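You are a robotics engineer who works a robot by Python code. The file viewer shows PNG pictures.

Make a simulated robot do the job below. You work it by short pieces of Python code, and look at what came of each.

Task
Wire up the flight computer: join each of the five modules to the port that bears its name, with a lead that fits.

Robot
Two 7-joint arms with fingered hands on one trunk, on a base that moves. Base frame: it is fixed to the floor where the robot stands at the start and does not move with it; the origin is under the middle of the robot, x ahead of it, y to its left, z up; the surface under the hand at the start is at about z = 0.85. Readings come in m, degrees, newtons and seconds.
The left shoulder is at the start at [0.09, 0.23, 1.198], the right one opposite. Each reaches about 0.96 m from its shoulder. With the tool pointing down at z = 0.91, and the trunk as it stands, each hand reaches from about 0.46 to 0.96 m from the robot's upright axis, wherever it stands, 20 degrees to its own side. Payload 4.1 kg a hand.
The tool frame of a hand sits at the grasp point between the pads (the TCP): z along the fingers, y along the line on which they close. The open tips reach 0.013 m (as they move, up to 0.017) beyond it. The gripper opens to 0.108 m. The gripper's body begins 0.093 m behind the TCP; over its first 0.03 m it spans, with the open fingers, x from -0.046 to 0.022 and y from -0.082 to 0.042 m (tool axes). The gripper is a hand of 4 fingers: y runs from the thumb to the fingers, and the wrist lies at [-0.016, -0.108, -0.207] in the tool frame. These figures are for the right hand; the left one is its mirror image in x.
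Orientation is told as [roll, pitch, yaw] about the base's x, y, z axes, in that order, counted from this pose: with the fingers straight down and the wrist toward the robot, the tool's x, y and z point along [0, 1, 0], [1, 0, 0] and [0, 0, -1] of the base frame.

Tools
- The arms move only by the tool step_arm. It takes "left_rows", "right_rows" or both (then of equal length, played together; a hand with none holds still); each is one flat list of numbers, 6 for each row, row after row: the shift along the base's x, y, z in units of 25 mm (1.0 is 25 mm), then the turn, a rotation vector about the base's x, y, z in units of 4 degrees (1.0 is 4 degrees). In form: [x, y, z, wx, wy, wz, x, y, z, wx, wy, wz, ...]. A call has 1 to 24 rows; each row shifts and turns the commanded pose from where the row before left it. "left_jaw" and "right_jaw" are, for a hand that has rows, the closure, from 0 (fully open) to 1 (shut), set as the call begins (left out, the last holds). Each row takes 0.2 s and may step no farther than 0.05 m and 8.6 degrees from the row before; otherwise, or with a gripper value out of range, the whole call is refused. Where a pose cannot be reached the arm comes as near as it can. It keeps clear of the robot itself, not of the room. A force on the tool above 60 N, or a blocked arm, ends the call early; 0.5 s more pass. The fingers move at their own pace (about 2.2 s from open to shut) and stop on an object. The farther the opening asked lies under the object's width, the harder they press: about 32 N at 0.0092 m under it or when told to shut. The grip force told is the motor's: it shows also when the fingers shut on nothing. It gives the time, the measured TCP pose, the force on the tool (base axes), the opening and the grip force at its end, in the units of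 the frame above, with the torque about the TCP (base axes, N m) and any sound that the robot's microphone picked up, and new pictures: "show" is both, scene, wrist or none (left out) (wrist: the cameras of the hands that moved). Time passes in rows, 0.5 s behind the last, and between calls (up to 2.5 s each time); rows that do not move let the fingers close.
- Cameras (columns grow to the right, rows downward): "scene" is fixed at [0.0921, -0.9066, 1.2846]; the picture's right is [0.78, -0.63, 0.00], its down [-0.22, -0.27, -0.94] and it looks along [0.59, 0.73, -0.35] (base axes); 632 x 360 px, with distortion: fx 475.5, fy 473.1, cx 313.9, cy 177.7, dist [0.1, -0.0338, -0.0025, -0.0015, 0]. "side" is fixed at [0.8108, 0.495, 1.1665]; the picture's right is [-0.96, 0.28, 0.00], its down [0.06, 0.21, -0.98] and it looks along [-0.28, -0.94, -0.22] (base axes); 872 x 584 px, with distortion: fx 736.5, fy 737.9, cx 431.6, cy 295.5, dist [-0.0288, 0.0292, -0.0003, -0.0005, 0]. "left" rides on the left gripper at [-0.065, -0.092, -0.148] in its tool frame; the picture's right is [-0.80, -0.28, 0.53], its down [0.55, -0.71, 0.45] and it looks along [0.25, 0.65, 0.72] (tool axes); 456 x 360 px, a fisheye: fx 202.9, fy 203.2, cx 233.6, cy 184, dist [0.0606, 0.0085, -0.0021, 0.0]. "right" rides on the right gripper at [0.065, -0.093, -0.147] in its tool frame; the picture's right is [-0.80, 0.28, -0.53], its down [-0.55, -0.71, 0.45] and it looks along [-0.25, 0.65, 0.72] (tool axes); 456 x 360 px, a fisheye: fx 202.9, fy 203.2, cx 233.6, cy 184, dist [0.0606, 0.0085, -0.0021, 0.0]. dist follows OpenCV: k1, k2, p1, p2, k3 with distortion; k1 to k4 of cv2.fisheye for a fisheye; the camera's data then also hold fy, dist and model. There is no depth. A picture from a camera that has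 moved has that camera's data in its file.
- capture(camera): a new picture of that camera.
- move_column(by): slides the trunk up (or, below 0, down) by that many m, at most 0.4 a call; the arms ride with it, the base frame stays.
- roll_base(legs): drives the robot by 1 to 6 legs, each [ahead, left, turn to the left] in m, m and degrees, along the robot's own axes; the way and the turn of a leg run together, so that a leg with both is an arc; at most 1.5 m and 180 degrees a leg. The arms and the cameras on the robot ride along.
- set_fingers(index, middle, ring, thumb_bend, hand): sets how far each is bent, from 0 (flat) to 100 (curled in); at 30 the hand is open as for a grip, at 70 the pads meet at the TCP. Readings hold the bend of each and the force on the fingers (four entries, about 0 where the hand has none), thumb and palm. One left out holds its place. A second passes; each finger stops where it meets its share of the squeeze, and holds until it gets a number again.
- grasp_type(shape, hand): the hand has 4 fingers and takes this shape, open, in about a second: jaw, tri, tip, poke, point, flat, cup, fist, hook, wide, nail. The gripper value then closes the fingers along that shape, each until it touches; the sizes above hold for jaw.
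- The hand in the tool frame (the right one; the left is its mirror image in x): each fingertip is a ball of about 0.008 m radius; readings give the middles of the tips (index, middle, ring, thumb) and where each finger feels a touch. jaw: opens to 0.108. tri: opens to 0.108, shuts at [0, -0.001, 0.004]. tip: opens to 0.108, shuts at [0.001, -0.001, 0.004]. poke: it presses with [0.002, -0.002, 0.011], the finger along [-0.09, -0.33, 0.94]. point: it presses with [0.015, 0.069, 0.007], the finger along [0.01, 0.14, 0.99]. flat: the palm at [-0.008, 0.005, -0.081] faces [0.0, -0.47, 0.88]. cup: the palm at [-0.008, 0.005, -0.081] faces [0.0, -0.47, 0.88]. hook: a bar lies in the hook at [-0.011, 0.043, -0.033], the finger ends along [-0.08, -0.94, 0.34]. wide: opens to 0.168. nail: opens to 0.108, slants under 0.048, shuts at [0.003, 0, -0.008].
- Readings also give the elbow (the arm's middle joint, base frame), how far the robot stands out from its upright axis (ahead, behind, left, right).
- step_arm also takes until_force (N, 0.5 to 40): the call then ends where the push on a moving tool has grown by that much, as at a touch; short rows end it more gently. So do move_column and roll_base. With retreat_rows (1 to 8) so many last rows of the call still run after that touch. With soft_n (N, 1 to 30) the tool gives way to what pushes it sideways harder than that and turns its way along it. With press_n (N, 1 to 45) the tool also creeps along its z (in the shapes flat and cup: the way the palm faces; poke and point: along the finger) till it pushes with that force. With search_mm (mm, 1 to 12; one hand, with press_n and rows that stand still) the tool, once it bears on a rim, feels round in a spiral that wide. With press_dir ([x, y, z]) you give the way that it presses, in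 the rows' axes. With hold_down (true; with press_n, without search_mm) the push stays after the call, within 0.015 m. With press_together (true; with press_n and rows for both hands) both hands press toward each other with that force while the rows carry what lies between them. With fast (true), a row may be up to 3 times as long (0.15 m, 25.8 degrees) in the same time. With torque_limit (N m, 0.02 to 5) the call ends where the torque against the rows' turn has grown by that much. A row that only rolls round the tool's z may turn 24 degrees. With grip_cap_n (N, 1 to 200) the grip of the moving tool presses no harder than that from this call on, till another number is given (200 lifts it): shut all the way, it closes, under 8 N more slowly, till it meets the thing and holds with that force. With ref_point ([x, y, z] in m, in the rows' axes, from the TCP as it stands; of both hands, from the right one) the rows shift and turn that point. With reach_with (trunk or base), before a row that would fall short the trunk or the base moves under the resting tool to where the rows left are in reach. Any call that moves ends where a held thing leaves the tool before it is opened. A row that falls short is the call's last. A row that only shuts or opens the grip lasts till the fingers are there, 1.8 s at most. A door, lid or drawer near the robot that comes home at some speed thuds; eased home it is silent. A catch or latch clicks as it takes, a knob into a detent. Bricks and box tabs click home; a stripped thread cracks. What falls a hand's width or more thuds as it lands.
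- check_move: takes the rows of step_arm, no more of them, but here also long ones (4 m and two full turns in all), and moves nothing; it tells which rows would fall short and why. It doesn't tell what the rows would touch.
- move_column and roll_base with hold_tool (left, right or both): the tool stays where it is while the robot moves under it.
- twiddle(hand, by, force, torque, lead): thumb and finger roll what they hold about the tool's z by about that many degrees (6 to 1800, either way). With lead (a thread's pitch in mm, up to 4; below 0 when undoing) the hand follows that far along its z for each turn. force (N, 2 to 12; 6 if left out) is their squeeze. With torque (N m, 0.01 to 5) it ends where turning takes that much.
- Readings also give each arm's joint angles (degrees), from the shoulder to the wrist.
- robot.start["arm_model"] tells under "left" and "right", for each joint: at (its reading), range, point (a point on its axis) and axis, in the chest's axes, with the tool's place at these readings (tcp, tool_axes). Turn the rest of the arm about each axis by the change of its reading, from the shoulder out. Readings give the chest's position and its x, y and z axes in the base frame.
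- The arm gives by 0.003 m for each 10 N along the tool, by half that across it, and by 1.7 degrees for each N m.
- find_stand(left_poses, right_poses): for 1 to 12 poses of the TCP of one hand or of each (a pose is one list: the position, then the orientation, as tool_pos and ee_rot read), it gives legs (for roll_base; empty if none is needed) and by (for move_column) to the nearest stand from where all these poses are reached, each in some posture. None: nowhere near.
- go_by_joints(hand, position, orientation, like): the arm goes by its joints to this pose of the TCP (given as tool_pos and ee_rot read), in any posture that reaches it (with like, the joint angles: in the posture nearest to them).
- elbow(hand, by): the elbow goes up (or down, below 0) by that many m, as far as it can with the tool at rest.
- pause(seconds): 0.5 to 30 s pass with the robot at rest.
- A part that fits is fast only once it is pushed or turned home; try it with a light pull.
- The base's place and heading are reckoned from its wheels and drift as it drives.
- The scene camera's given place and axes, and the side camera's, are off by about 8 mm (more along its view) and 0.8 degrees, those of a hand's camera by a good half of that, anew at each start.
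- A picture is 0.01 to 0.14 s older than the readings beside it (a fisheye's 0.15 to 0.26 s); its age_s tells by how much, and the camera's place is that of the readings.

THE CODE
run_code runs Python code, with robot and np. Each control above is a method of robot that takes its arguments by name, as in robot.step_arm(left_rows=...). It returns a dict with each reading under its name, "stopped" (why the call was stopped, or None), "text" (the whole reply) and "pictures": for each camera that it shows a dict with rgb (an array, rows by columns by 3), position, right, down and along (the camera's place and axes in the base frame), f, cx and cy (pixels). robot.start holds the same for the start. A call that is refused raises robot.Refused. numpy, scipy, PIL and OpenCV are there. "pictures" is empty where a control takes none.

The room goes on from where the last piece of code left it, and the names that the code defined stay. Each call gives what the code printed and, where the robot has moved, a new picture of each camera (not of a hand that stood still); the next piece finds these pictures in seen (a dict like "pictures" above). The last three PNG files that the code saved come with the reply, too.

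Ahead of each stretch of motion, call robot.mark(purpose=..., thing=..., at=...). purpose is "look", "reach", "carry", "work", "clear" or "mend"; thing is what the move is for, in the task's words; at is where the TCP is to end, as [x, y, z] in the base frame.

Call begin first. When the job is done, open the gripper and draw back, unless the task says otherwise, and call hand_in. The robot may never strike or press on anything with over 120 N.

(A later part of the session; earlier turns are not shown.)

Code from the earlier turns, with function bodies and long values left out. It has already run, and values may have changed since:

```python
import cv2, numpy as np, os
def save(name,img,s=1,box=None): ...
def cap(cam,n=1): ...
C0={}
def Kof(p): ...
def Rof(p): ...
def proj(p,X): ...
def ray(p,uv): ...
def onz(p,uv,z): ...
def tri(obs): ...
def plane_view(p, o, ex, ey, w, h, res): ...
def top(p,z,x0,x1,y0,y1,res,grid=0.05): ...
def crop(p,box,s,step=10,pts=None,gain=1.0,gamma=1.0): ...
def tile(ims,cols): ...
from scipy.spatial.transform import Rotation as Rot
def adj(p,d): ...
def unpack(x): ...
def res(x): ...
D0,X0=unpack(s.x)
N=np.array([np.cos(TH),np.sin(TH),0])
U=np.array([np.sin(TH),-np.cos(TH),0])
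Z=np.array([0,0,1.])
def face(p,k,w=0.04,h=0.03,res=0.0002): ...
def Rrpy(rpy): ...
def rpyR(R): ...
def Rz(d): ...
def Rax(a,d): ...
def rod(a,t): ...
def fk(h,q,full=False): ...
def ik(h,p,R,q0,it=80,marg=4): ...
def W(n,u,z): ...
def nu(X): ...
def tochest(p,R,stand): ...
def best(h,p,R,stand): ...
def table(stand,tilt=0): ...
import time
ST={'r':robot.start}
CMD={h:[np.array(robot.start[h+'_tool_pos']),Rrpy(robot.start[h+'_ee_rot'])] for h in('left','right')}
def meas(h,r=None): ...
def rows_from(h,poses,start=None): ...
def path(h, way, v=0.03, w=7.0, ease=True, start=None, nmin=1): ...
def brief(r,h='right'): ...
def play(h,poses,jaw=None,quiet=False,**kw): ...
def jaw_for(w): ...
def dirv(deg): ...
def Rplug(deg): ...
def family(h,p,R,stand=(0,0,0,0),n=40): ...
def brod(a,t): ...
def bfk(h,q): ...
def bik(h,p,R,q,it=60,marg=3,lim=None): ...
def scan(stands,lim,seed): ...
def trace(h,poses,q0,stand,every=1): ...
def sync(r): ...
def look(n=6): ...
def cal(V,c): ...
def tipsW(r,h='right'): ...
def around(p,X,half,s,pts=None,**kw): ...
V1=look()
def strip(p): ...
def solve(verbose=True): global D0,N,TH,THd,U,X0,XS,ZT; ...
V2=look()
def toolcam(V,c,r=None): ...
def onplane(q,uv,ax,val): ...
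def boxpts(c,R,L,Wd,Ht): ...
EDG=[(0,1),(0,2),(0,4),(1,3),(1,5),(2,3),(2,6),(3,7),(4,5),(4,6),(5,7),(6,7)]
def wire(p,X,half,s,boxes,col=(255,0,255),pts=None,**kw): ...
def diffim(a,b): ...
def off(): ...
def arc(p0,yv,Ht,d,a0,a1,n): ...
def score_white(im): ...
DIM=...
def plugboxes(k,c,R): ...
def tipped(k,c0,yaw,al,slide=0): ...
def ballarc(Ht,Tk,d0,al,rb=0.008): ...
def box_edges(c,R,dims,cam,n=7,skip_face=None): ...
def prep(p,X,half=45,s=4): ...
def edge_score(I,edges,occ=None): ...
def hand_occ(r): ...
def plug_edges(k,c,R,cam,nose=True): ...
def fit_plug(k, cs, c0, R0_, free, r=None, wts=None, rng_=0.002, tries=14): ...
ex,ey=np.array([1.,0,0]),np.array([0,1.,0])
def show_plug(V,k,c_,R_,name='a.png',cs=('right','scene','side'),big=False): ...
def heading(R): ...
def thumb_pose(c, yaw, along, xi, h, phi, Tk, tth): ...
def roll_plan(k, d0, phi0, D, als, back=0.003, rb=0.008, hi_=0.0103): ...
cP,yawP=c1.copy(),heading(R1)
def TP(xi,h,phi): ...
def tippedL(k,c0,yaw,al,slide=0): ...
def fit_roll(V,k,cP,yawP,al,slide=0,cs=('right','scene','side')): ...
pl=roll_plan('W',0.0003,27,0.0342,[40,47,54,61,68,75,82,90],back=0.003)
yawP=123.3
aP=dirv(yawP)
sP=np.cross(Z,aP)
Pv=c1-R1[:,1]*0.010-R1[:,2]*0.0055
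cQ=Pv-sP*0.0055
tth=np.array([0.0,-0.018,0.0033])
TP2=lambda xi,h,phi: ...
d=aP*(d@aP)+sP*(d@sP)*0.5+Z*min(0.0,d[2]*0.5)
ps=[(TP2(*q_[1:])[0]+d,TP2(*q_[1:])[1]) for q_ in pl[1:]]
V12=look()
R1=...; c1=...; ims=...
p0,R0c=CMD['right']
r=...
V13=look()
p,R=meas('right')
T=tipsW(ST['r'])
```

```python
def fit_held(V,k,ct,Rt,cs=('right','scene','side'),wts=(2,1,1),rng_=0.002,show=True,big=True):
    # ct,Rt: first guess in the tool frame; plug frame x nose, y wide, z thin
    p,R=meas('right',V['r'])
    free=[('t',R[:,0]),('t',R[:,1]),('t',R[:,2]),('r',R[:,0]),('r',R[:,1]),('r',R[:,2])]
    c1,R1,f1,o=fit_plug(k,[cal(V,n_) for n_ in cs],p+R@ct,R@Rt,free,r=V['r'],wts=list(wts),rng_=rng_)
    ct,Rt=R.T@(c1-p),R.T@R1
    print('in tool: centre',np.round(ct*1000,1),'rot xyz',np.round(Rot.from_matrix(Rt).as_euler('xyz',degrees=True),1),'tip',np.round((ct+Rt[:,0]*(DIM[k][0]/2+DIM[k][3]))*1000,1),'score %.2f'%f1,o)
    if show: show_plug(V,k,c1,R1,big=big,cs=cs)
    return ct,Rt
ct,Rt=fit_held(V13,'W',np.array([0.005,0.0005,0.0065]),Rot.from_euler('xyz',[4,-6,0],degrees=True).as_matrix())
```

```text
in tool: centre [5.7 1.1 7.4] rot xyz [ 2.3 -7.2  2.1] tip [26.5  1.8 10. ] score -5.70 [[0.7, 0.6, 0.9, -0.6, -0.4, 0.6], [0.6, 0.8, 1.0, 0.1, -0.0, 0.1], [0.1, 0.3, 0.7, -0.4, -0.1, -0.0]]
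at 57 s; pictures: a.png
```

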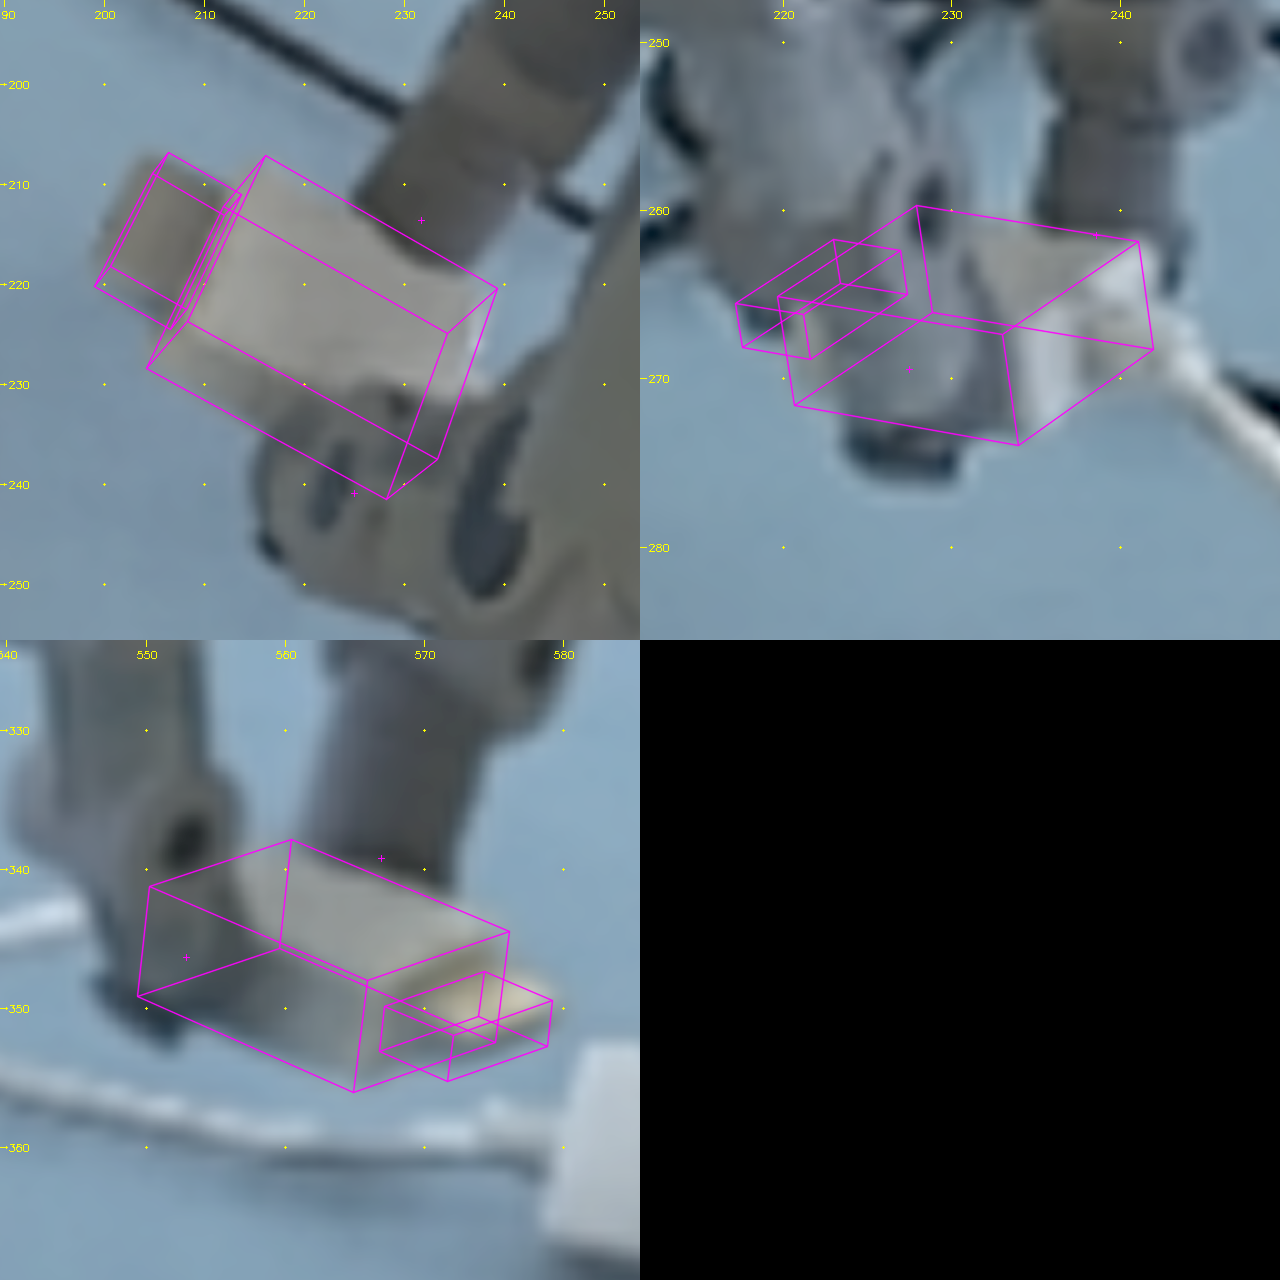

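```python
def prism(secs):
    # secs: list of (x, half width, half thickness); returns quads with outward order
    rings=[np.array([[x,-w,-t],[x,w,-t],[x,w,t],[x,-w,t]]) for x,w,t in secs]; F=[]
    for a,b in zip(rings[:-1],rings[1:]):
        for i in range(4): F.append(np.array([a[i],a[(i+1)%4],b[(i+1)%4],b[i]]))
    F.append(rings[0][::-1]); F.append(rings[-1]); return F
def lathe(secs,n=10):
    an=np.arange(n)*2*np.pi/n; kk=1/np.cos(np.pi/n)**0.7
    rings=[np.c_[np.full(n,x),r_*kk*np.cos(an),r_*kk*np.sin(an)] for x,r_ in secs]; F=[]
    for a,b in zip(rings[:-1],rings[1:]):
        for i in range(n): F.append(np.array([a[i],a[(i+1)%n],b[(i+1)%n],b[i]]))
    F.append(rings[0][::-1]); F.append(rings[-1]); return F
def plug_parts(k,dim=None):
    L,Wd,Tk,nl,nw,nt=dim if dim is not None else DIM[k]
    tail=lathe([(-L/2-0.008,0.0027),(-L/2,0.0036)],6)
    if k=='R': return [tail,lathe([(-L/2,Wd/2),(L/2,Wd/2)]),lathe([(L/2,nw/2),(L/2+nl-0.003,nw/2),(L/2+nl,nw/4)],6)]
    return [tail,prism([(-L/2,Wd/2,Tk/2),(L/2,Wd/2,Tk/2)]),prism([(L/2,nw/2,nt/2),(L/2+nl-0.003,nw/2,nt/2),(L/2+nl,nw/2-0.0005,nt/2-0.0013)])]
SS=8
def render(I,parts,c,R):
    p=I['p']; n=I['n']; lab=np.zeros((n*SS,n*SS),np.uint8); vl=R.T@(p['position']-c)
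    allv=np.concatenate([f for F in parts for f in F]); uv=((proj(p,c+allv@R.T)+0.5-I['o'])*SS-0.5)
    items=[]; idx=0; fid=0; bx=parts[1][-1][0,0]
    for pi,F in enumerate(parts):
        pr=(1 if pi==1 else (2 if (vl[0]>bx if pi==2 else vl[0]<-bx) else 0))
        for f in F:
            fid+=1; nn=np.cross(f[1]-f[0],f[2]-f[1])
            if nn@(vl-f[0])>0: items.append((pr,fid,pi,uv[idx:idx+len(f)]))
            idx+=len(f)
    items.sort(key=lambda t_:t_[0])
    for pr,fid,pi,q_ in items:
        m=q_.mean(0); dv=q_-m; q_=m+dv*np.maximum(0.5,1-0.5/np.maximum(np.linalg.norm(dv,axis=1),1e-6))[:,None]
        cv2.fillConvexPoly(lab,np.round(q_*16).astype(np.int32),fid,cv2.LINE_8,4)
    cov=[];part=[]
    for pr,fid,pi,q_ in items:
        a=cv2.resize((lab==fid).astype(np.float32),(n,n),interpolation=cv2.INTER_AREA)
        if a.sum()>0.05: cov.append(cv2.GaussianBlur(a,(0,0),I['psf'])); part.append(pi)
    return np.array(cov),np.array(part)
PSF=dict(right=0.6,left=0.6,scene=0.4,side=0.65)
def prep2(V,n_,parts,c,R,occ,band=3):
    p=cal(V,n_); pxm=p['f']/np.linalg.norm(p['position']-c); half=int(0.028*pxm*1.15)+band+1; uv=proj(p,c); o=np.round(uv-half).astype(int)
    I=dict(p=p,o=o,n=2*half,psf=PSF[n_],name=n_)
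    im=crop(p,(o[0],o[1],o[0]+2*half,o[1]+2*half),1,step=0).astype(np.float32); I['im']=im
    cov,part=render(I,parts,c,R); sil=(cov[part>0].sum(0)>0.3).astype(np.uint8)
    m=cv2.dilate(sil,cv2.getStructuringElement(cv2.MORPH_ELLIPSE,(2*band+1,2*band+1)))>0
    yy,xx=np.mgrid[:2*half,:2*half]; m&=(xx+o[0]>=0)&(xx+o[0]<p['rgb'].shape[1])&(yy+o[1]>=0)&(yy+o[1]<p['rgb'].shape[0])
    v=ray(p,np.c_[(xx+o[0]).ravel(),(yy+o[1]).ravel()]); dpl=np.linalg.norm(c-p['position'])
    insil=cv2.erode(sil,np.ones((3,3),np.uint8)).ravel()>0
    for Cc,rr in occ:
        dc=Cc-p['position']; al=v@dc; hit=np.linalg.norm(dc-al[:,None]*v,axis=1)<rr
        if np.linalg.norm(dc)>dpl+0.004: hit&=~insil
        m&=~hit.reshape(m.shape)
    I['m']=m; x=(xx[m]-half)/half; y=(yy[m]-half)/half; I['bg']=np.stack([np.ones_like(x),x,y,x*x,x*y,y*y],1); I['w']=np.ones(m.sum())
    return I
def resid(I,parts,c,R,upd=False,ret=False):
    cov,part=render(I,parts,c,R); A=cov[:,I['m']].T; tot=A.sum(1,keepdims=True)
    Pm=np.stack([A[:,part==i].sum(1) for i in range(3)],1)
    M=np.c_[A,Pm,I['bg']*(1-tot)]; lam=np.r_[np.full(A.shape[1],0.15),np.full(3,1e-4),1e-6,np.full(5,0.02)]
    Y=I['im'][I['m']]; w=I['w'][:,None]; Mw=M*w
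    co=np.linalg.solve(Mw.T@Mw+np.diag(lam),Mw.T@(Y*w)); E=Y-M@co
    if upd: I['w']=1/np.sqrt(1+(np.linalg.norm(E,axis=1)/16)**2)
    if ret:
        o=np.zeros_like(I['im']); o[I['m']]=M@co; return o
    lum=E.mean(1,keepdims=True); E=lum+1.5*(E-lum)
    return (E*w).ravel()/8
def synth(k,items,c0,R0_,free,dimfree=(),prior=None,rounds=3):
    # items: list of (V, camera name, weight, function taking (c,R) to the pose in that view)
    def un(x):
        c=c0.copy(); R=R0_.copy(); dim=np.array(DIM[k])
        for v,(ty,d) in zip(x,free):
            if ty=='t': c=c+d*v*0.001
            else: R=Rax(d,v*3)@R
        for v,i in zip(x[len(free):],dimfree): dim[i]+=v*0.001
        return c,R,dim
    x=np.zeros(len(free)+len(dimfree)); pr=np.ones(len(x))*0.7 if prior is None else np.array(prior,float)
    for rd in range(rounds):
        c,R,dim=un(x); parts=plug_parts(k,dim)
        Is=[prep2(V,n_,parts,*tf(c,R),hand_occ(V['r'])) for V,n_,w,tf in items]
        def f(x,upd=False):
            c,R,dim=un(x); parts=plug_parts(k,dim)
            return np.concatenate([resid(I,parts,*it[3](c,R),upd)*it[2] for I,it in zip(Is,items) if I['m'].sum()>25]+[x*pr])
        for it_ in range(3):
            f(x,True); r0=f(x); J=np.stack([(f(x+0.3*e)-f(x-0.3*e))/0.6 for e in np.eye(len(x))],1)
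            dx=-np.linalg.solve(J.T@J+1e-3*np.eye(len(x)),J.T@r0)
            cs_=[(np.sum(f(x+a*dx)**2),a) for a in(0,0.5,1,2)]; a=min(cs_)[1]; x=x+a*dx
            if np.abs(a*dx).max()<0.03: break
    c,R,dim=un(x); parts=plug_parts(k,dim); sd=np.sqrt(np.diag(np.linalg.inv(J.T@J)))*3
    ims=[]
    for I,it in zip(Is,items):
        o=resid(I,parts,*it[3](c,R),ret=True) if I['m'].sum()>25 else I['im']*0
        ims.append(np.vstack([cv2.resize(np.clip(255*(np.clip(a,0,255)/255)**0.75,0,255).astype(np.uint8),(300,300),interpolation=cv2.INTER_CUBIC) for a in(I['im'],o)]))
    return c,R,dim,dict(x=np.round(x,2),sd=np.round(sd,2),rms=np.sqrt(np.mean(r0**2)),img=tile(ims,min(5,len(ims))))
ident=lambda c,R:(c,R)
V0=dict(C0); V0['r']=robot.start
t=time.time()
c_,R_=tipped('W',X0['W1'],126.5,0)
c1,R1,dim,inf=synth('W',[(V2,'right',1,ident),(V1,'right',1,ident),(V1,'scene',1,ident),(V1,'side',1,ident)],c_,R_,[('t',ex),('t',ey),('t',Z),('r',Z)],dimfree=range(6))
print(c1,heading(R1),dim*1000,inf['x'],inf['sd'],inf['rms'],time.time()-t); save('a.png',inf['img'])
```

```text
[ 0.3677 -0.3248  0.8615] 127.1161198685633 [26.4467 17.3941 11.4376  8.4967 11.693   6.24  ] [-0.64  0.14  0.84  0.21  0.45 -2.61  0.44  0.5  -2.31  1.74] [0.06 0.07 0.09 0.09 0.16 0.19 0.1  0.33 0.39 0.38] 0.7007675187547674 10.876378059387207
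at 57 s; pictures: a.png
```

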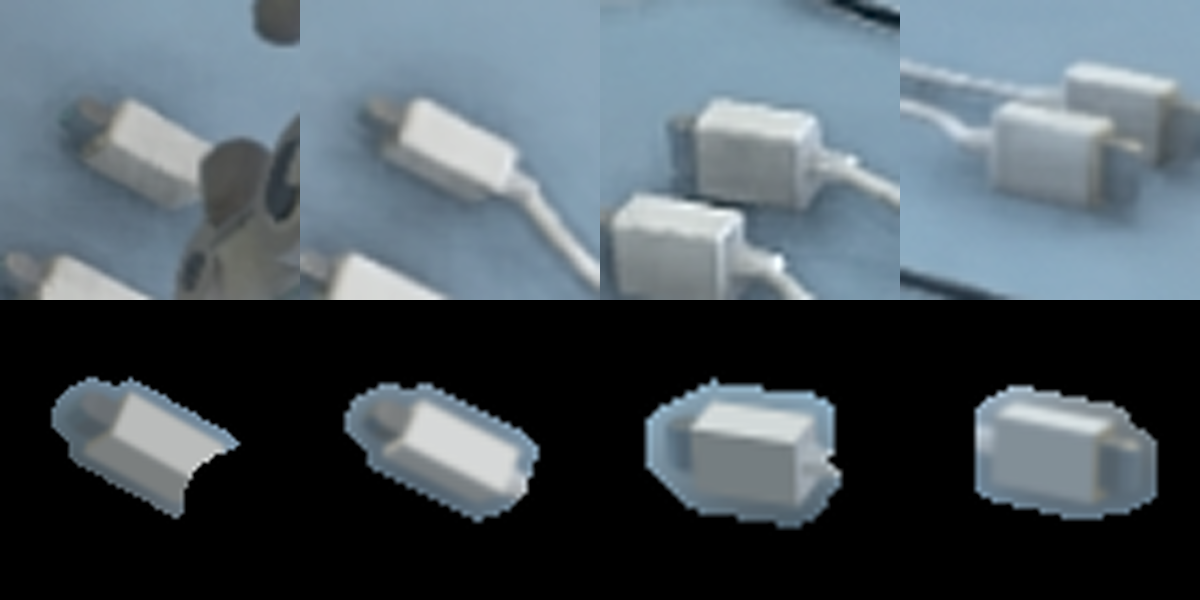

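```python
def held(views,k,ct,Rt,prior=None,name='a.png',dimfree=()):
    items=[]
    for V,cs in views:
        p,R=meas('right',V['r'])
        for n_ in cs: items.append((V,n_,1.3 if n_=='right' else 1,(lambda p,R:(lambda c,Q:(p+R@c,R@Q)))(p,R)))
    E=np.eye(3); free=[('t',E[0]),('t',E[1]),('t',E[2]),('r',E[0]),('r',E[1]),('r',E[2])]
    ct,Rt,dim,inf=synth(k,items,ct,Rt,free,prior=prior,dimfree=dimfree)
    print('in tool: centre',np.round(ct*1000,1),'rot xyz',np.round(Rot.from_matrix(Rt).as_euler('xyz',degrees=True),1),'tip',np.round((ct+Rt[:,0]*(DIM[k][0]/2+DIM[k][3]))*1000,1),'sd',inf['sd'],'rms %.2f'%inf['rms'],np.round(dim*1000,1) if len(dimfree) else '')
    save(name,inf['img']); return ct,Rt
ct,Rt=held([(V13,('right','scene','side'))],'W',ct,Rt)
p,R=meas('right'); show_plug(V13,'W',p+R@ct,R@Rt,name='b.png')
_=held([(V13,('right',))],'W',ct,Rt,name='c.png')
```

```text
in tool: centre [6.3 1.6 7.6] rot xyz [ 2.1 -4.5 -2.5] tip [27.2  0.7  9.2] sd [0.09 0.13 0.12 0.27 0.15 0.16] rms 0.75 
in tool: centre [6.6 1.4 8. ] rot xyz [ 3.3 -1.4 -2.5] tip [27.5  0.4  8.6] sd [0.3  0.51 0.94 0.46 0.52 0.28] rms 0.78
at 57 s; pictures: a.png, b.png, c.png
```

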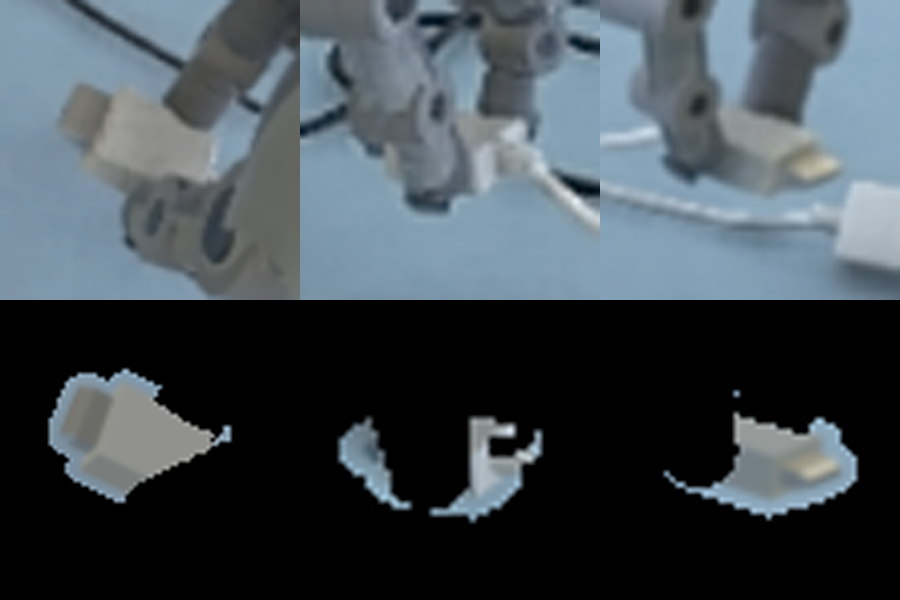

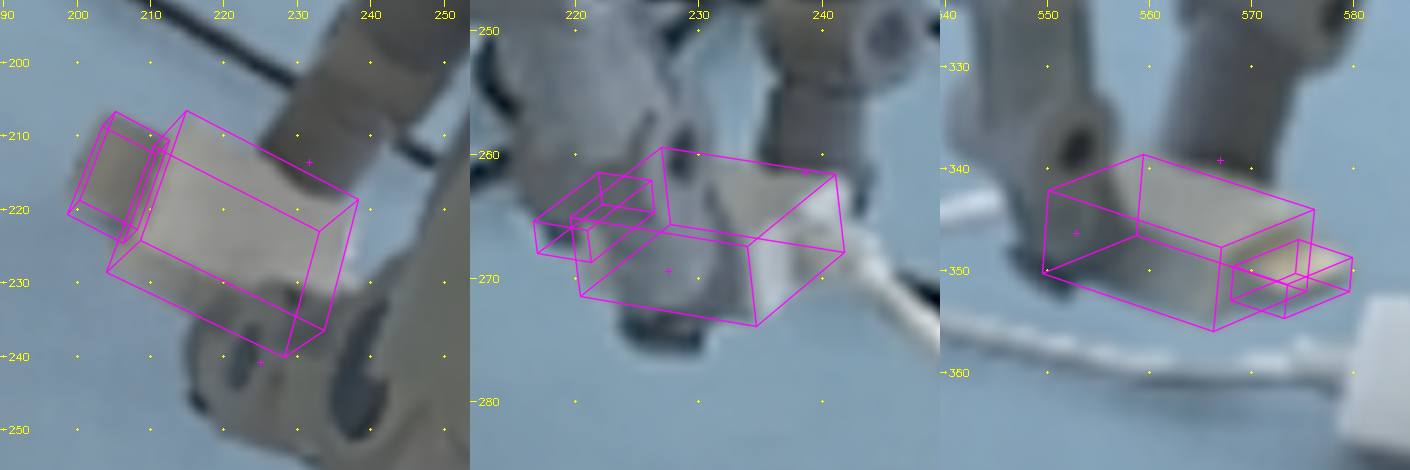

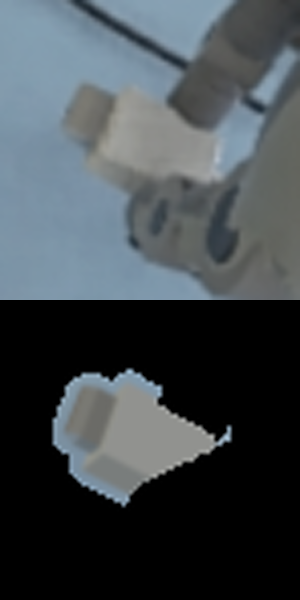

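```python
DIM['W']=(0.0275,0.020,0.011,0.008,0.014,0.0045); ct=ct-np.array([0.00075,0,0])
def port_pose(port,k,ct,Rt,gap,du=0,dz=0):
    Rp=np.array([N,U,-Z]).T; R=Rp@Rt.T; tip=ct+Rt[:,0]*(DIM[k][0]/2+DIM[k][3])
    return X0[port]-N*gap+U*du+Z*dz-R@tip,R
e1=port_pose('mCAM','W',ct,Rt,0.012); e0=port_pose('mCAM','W',ct,Rt,0.035,du=-0.015,dz=0.02)
print(e1[0],rpyR(e1[1]))
way=[(np.array([0.43,-0.35,0.925]),Rplug(95)),(np.array([0.49,-0.40,0.94]),Rplug(55)),(np.array([0.545,-0.49,0.94]),Rplug(10)),e0,e1]
ps=path('right',way,v=0.028,w=7)
print(len(ps),robot.check_move(right_rows=rows_from('right',ps[:24]))['text'])
```

```text
[ 0.6011 -0.5925  0.8919] [   4.6014   -1.9386 -117.5061]
24 every row is in reach
right fingertips at the last pose, as now bent (base frame): [[0.596, -0.607, 0.888], [0.592, -0.581, 0.953], [0.576, -0.572, 0.96], [0.609, -0.579, 0.889]]
at 57 s; pictures: scene, side
```

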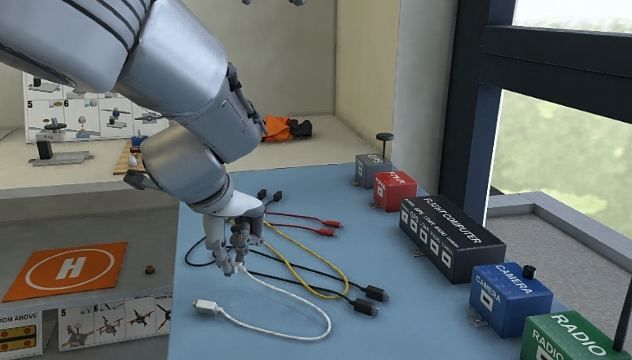

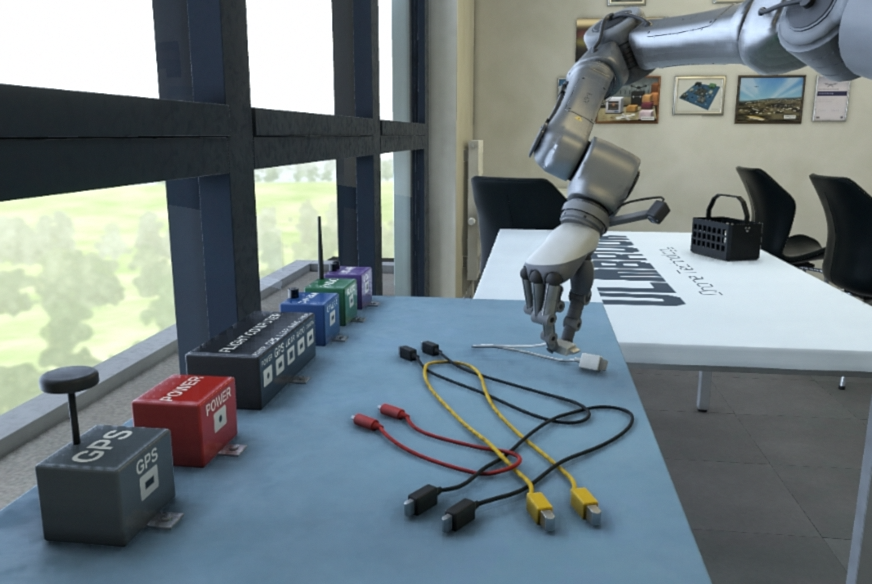

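```python
r=play('right',ps)
V14=look(); p,R=meas('right'); print(r.get('right_touch'))
ct2,Rt2=held([(V14,('right','scene','side'))],'W',ct,Rt)
def port_wire(k):
    Rp=np.array([N,U,-Z]).T; sl=dict(POW=(0.0075,0.0075),GPS=(0.014,0.0063),RAD=(0.014,0.0063),CAM=(0.016,0.0063),LID=(0.0135,0.010))[k[1:]]
    return [boxpts(X0[k],Rp,0,0.028,0.020),boxpts(X0[k],Rp,0,*sl)]
def show_port(V,port,k,ct,Rt,name='b.png',wires=True):
    p,R=meas('right',V['r']); ims=[]; c_=p+R@ct; mid=(c_+X0[port])/2
    for n_ in('right','scene','side'):
        q=cal(V,n_); pxmm=q['f']/np.linalg.norm(q['position']-mid)/1000; h_=int(round(40*pxmm)); s_=470/(2*h_)
        ims.append((wire(q,mid,h_,s_,[],gamma=0.75),wire(q,mid,h_,s_,plugboxes(k,c_,R@Rt)+port_wire(port),gamma=0.75,step=0)))
    save(name,tile([a for a,b in ims]+[b for a,b in ims],3))
    tip=c_+R@Rt[:,0]*(DIM[k][0]/2+DIM[k][3]); Rp=np.array([N,U,-Z]).T
    print('tip minus port (n,u,z) mm',np.round(nu(tip-X0[port])*1000,1),'plug angles in port frame',np.round(Rot.from_matrix(Rp.T@R@Rt).as_euler('xyz',degrees=True),1))
show_port(V14,'mCAM','W',ct2,Rt2)
```

```text
t 62.0 stopped None | pos [0.6021, -0.5926, 0.8886] nu [0.796  0.283  0.8886] rot [4.5, -2.0, -117.4] | err mm [ 1.  -0.1 -3.3]
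   F [0.3, 0.4, -0.5] T [0.01, 0.0, 0.05] w 0.0154 grip 25.1 ff [23.1, 0.0, 0.0, 0.0, 23.1, 0.0] tips [[0.0013, 0.0156, 0.0048], [-0.0084, -0.0032, -0.0628], [-0.0272, -0.0042, -0.0708], [-0.0003, -0.0153, 0.0017]] q [46.1, 62.0, -48.9, 63.4, -136.6, 99.4, -54.2]
   extra {'right_touch': [[0.0012, 0.0106, 0.004], None, None, [-0.0001, -0.0104, 0.0029]], "right joints allow a turn about the tool's z of": [60.0, -100.0]}
[[0.0012, 0.0106, 0.004], None, None, [-0.0001, -0.0104, 0.0029]]
in tool: centre [5.5 1.7 6.7] rot xyz [ 3.1 -3.7  1.5] tip [27.1  2.3  8.2] sd [0.07 0.12 0.1  0.18 0.13 0.11] rms 0.82 
tip minus port (n,u,z) mm [-11.3   1.2  -2.2] plug angles in port frame [1.2 0.8 3.9]
at 62 s; pictures: scene, right, side, a.png, b.png
```

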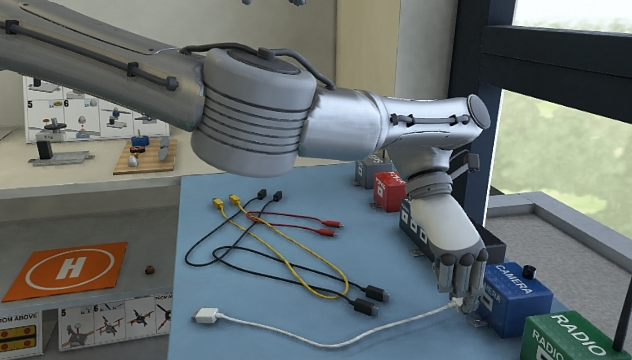

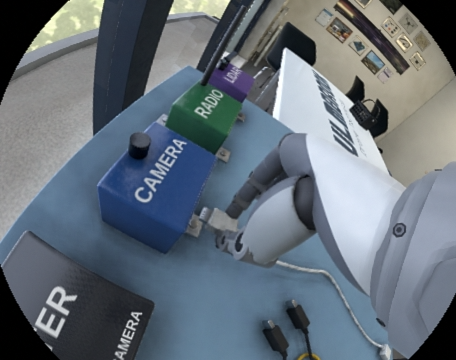

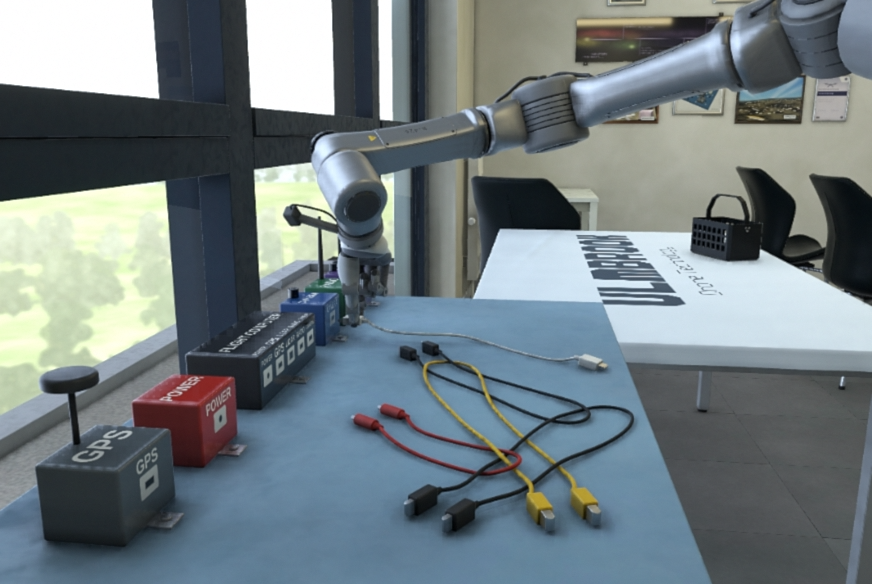

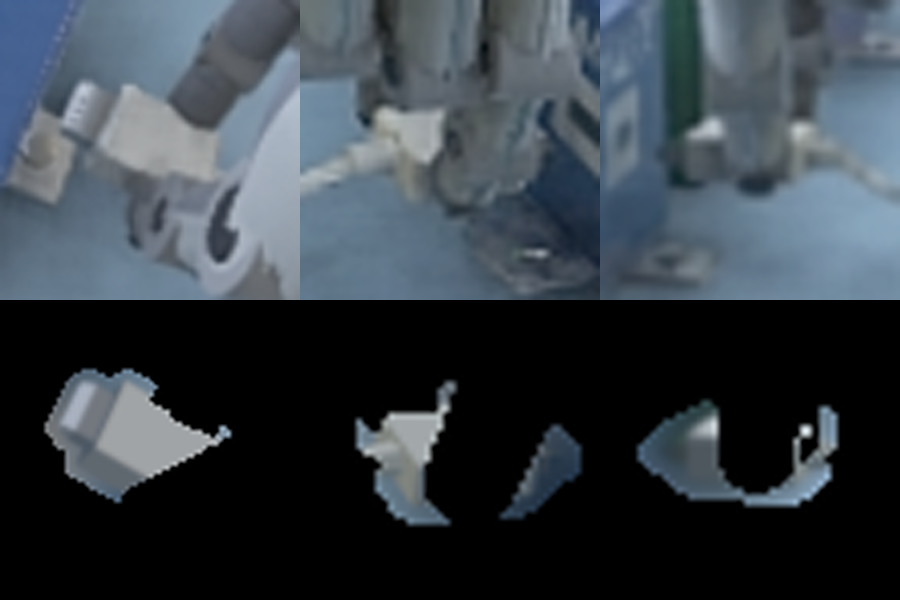

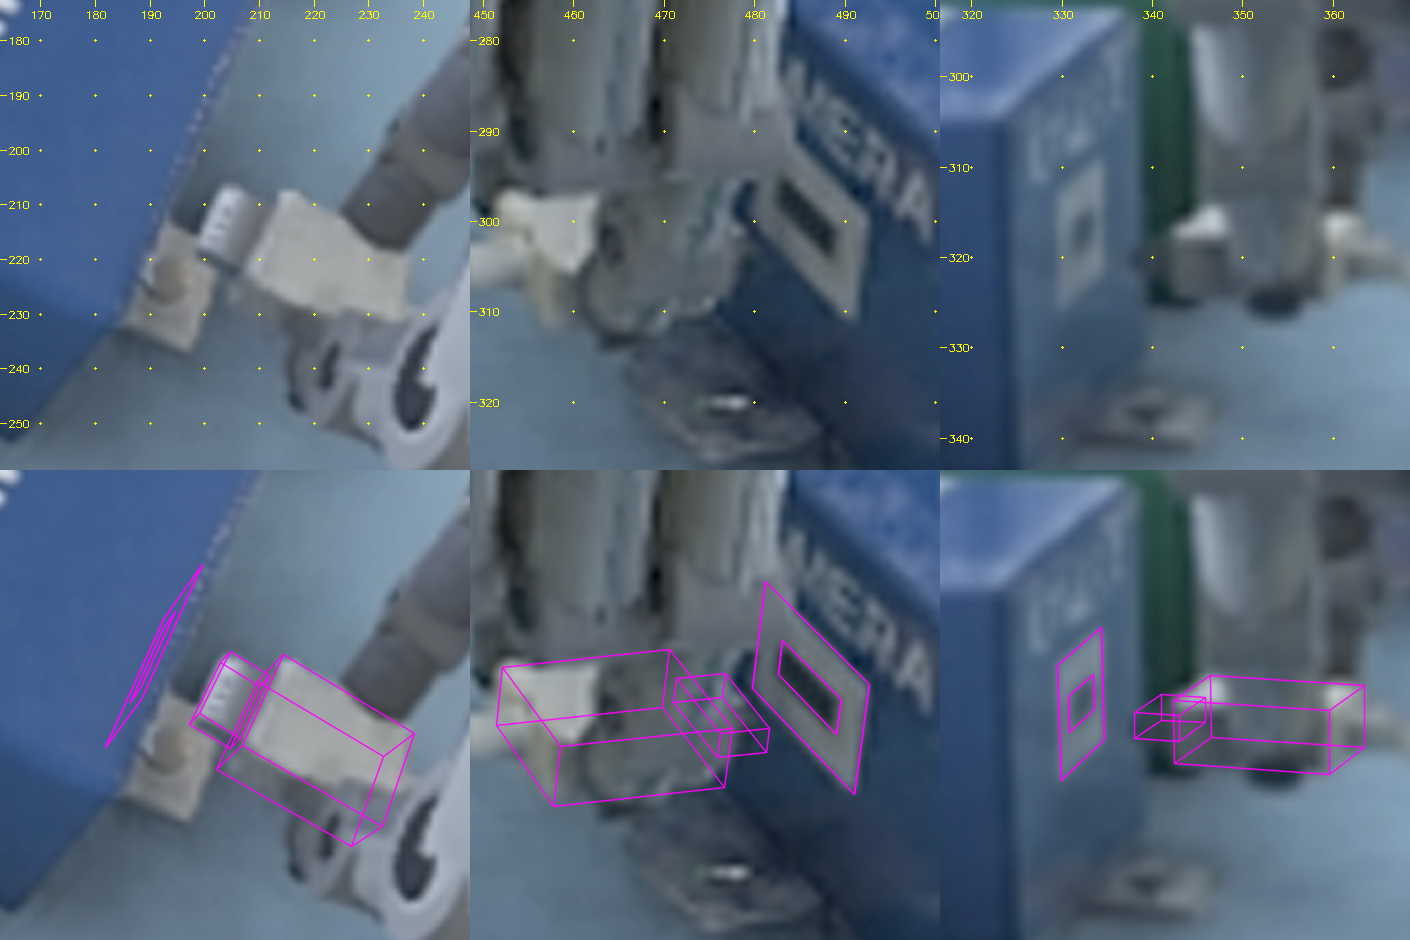

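```python
BOX=dict(m=(0.064,0.080,0.064),f=(0.070,0.210,0.064))
def box_of(port):
    dp,wd,ht=BOX[port[0]]; c=(X0[port] if port[0]=='m' else X0['fLID']).copy()+N*dp/2; c[2]=ZT+ht/2
    return boxpts(c,np.array([N,U,Z]).T,dp,wd,ht)
def wire2(p,box,s,boxes,**kw):
    im=crop(p,box,s,**kw)
    for b in boxes:
        for i,j in EDG:
            uv=(proj(p,b[i]+np.linspace(0,1,8)[:,None]*(b[j]-b[i]))+0.5-box[:2])*s-0.5
            cv2.polylines(im,[np.round(uv*8).astype(np.int32)],False,(255,0,255),1,cv2.LINE_AA,3)
    return im
bs=[box_of(k) for k in('mGPS','mPOW','fLID','mCAM','mRAD','mLID')]
save('a.png',wire2(cal(V14,'right'),(0,40,270,360),4.5,bs,step=0))
save('b.png',wire2(cal(V1,'side'),(20,250,390,560),4,bs,step=0))
save('c.png',wire2(cal(V1,'scene'),(345,145,632,360),5,bs,step=0))
```

```text
at 62 s; pictures: a.png, b.png, c.png
```

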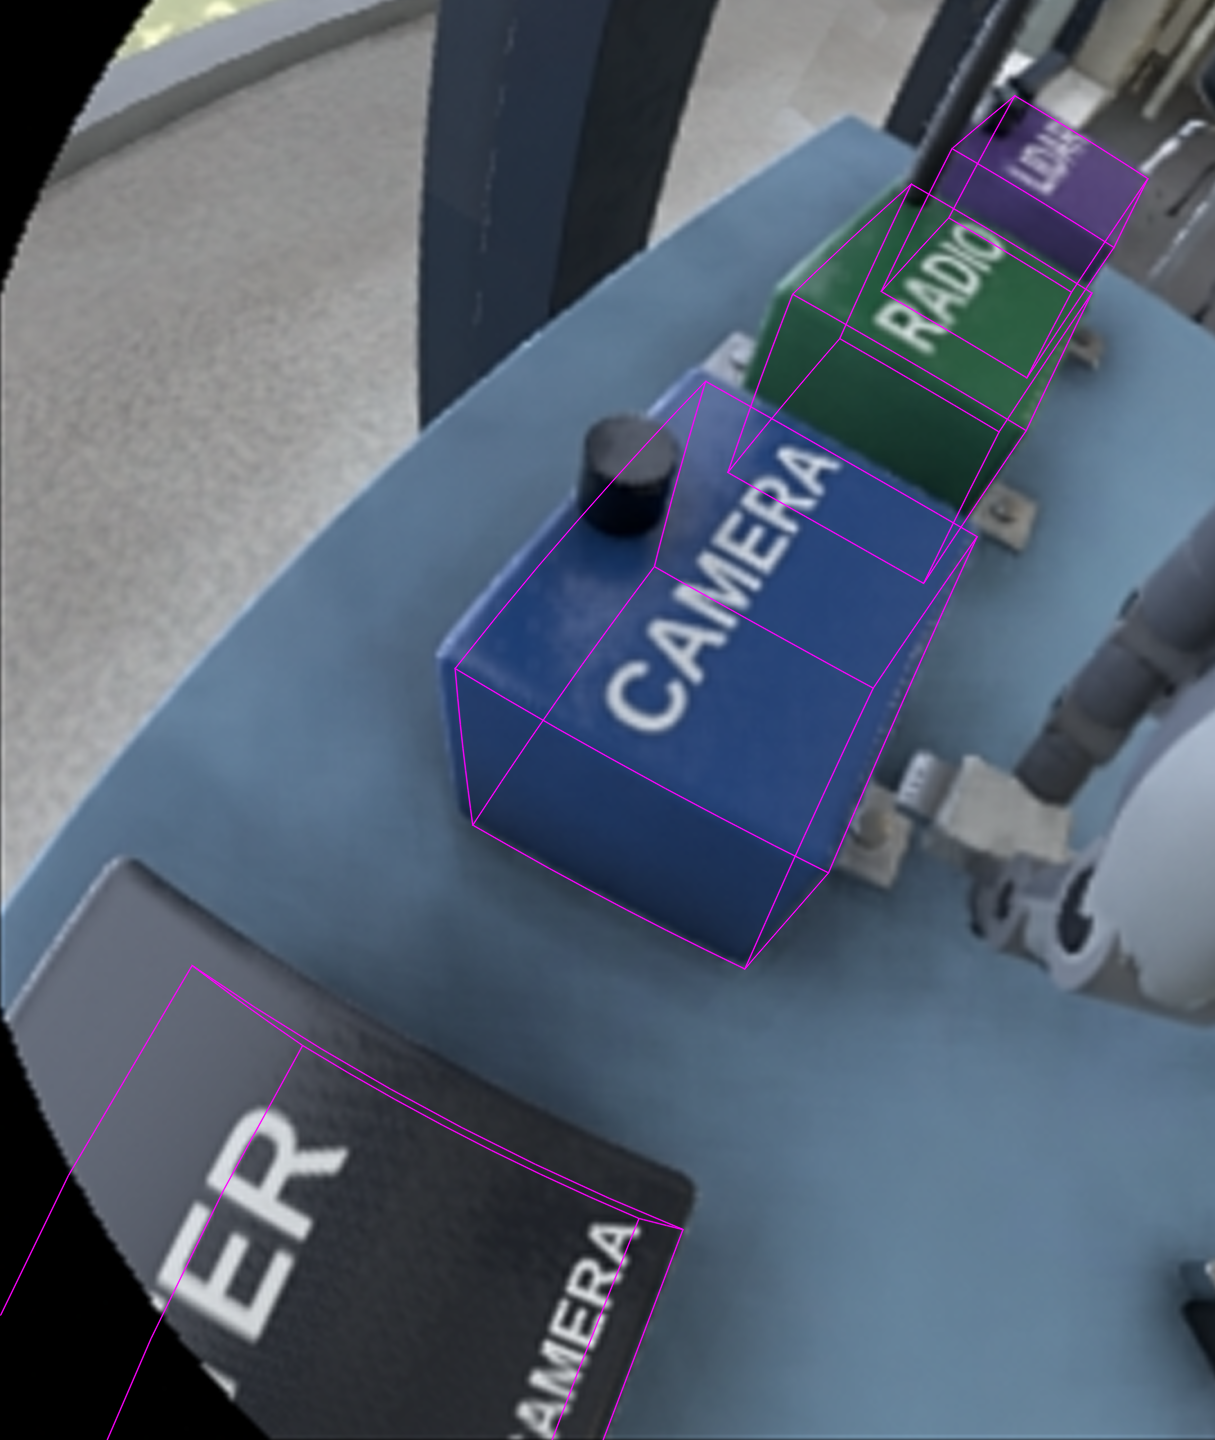

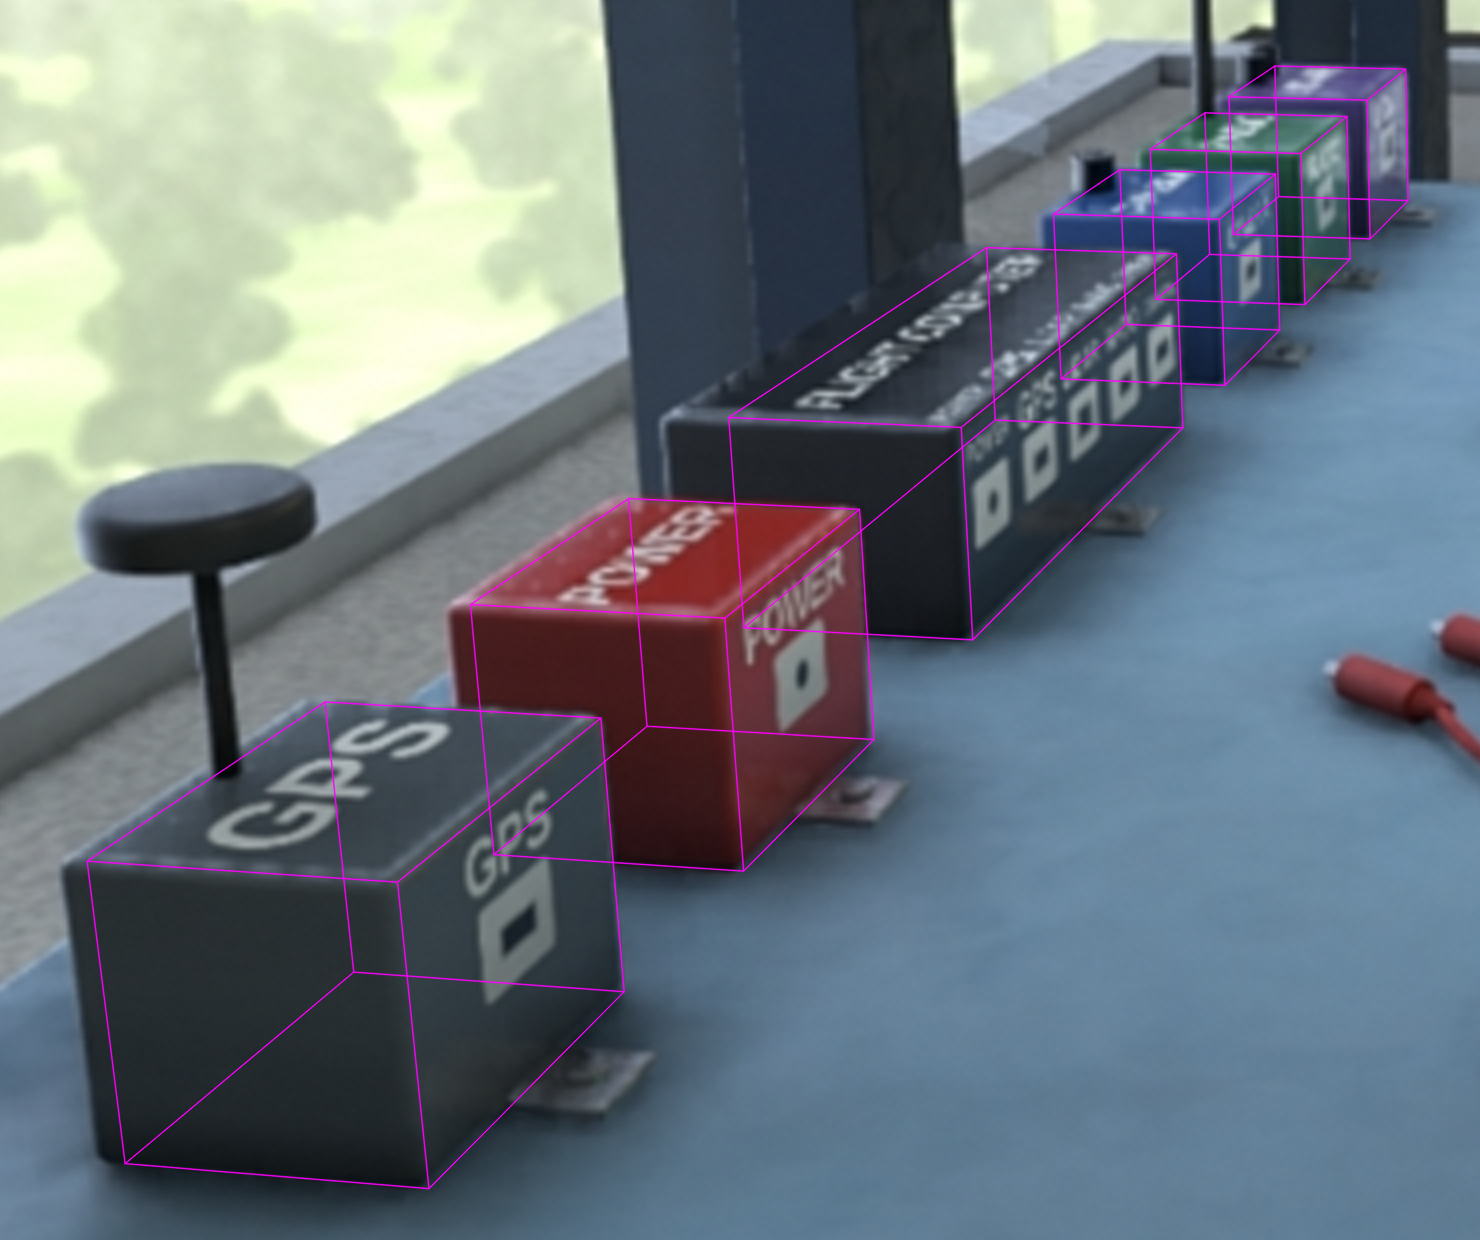

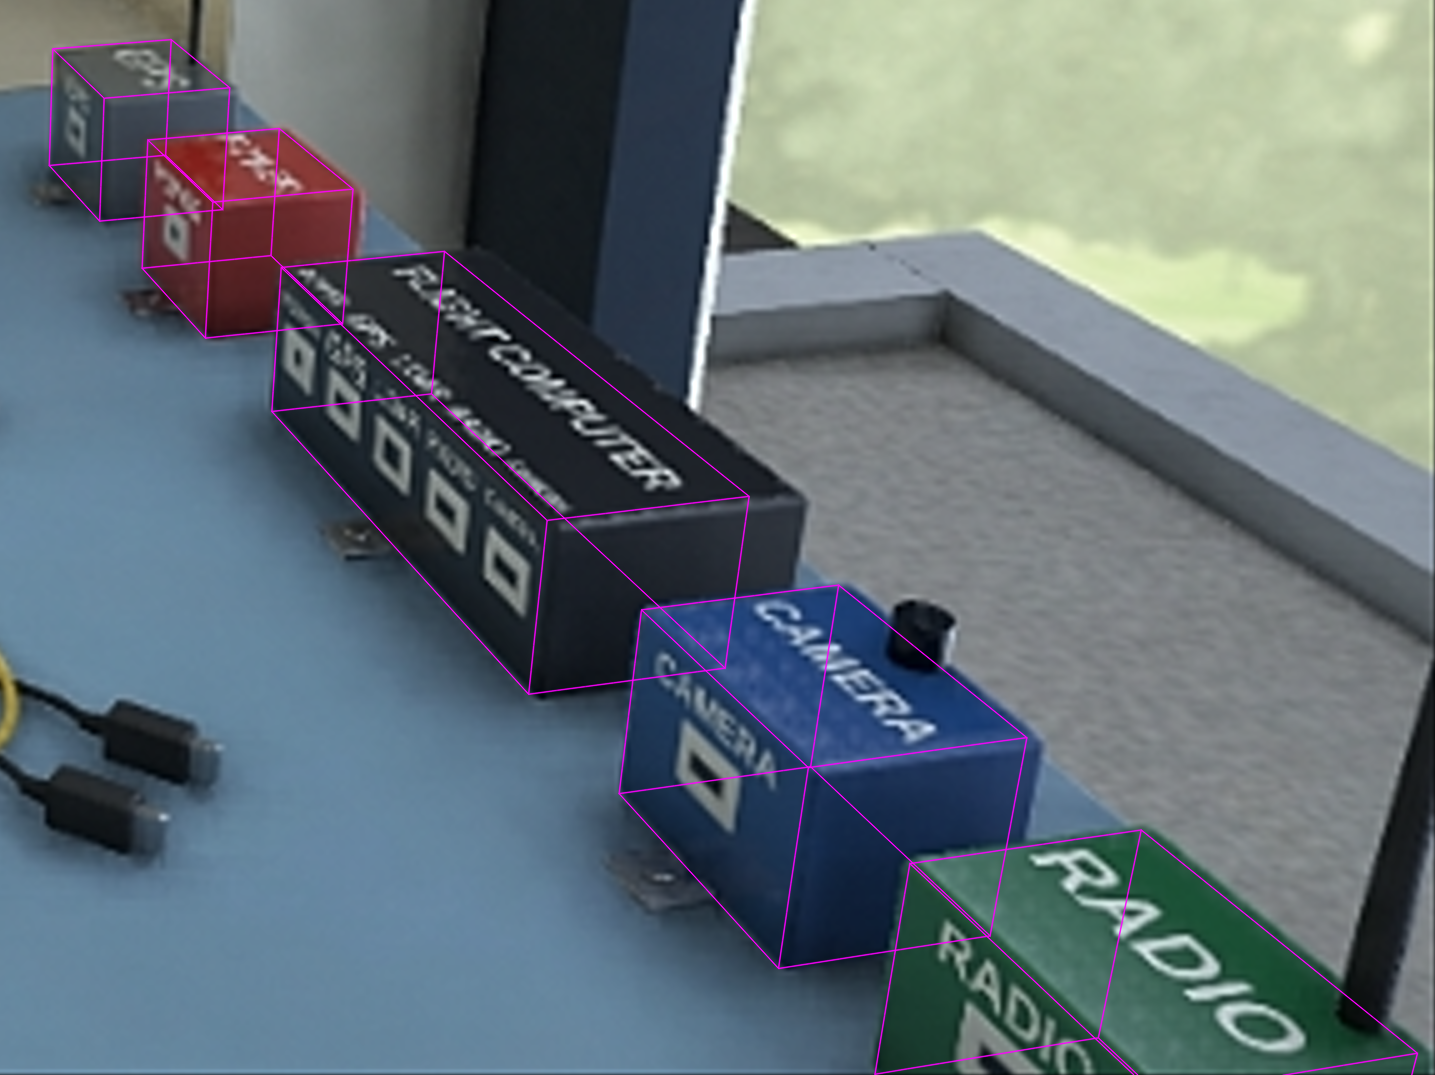

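```python
BOX=dict(m=(0.070,0.080,0.064),f=(0.090,0.220,0.064))
a=held([(V14,('right',))],'W',ct,Rt,prior=[0.7,0.7,3,1,1,0.7],name='c.png')
ct3,Rt3=held([(V13,('right','scene','side')),(V14,('right','side'))],'W',ct,Rt)
show_port(V14,'mCAM','W',ct3,Rt3)
```

```text
in tool: centre [5.5 1.7 7.3] rot xyz [ 4.4 -1.9  1.4] tip [27.3  2.2  8. ] sd [0.18 0.36 0.61 0.21 0.27 0.17] rms 0.88 
in tool: centre [5.6 1.4 7. ] rot xyz [ 6.3 -4.6  0.4] tip [27.2  1.6  8.8] sd [0.06 0.11 0.1  0.15 0.12 0.11] rms 0.82 
tip minus port (n,u,z) mm [-11.1   0.5  -2.8] plug angles in port frame [ 4.3 -0.1  2.8]
at 62 s; pictures: c.png, a.png, b.png
```

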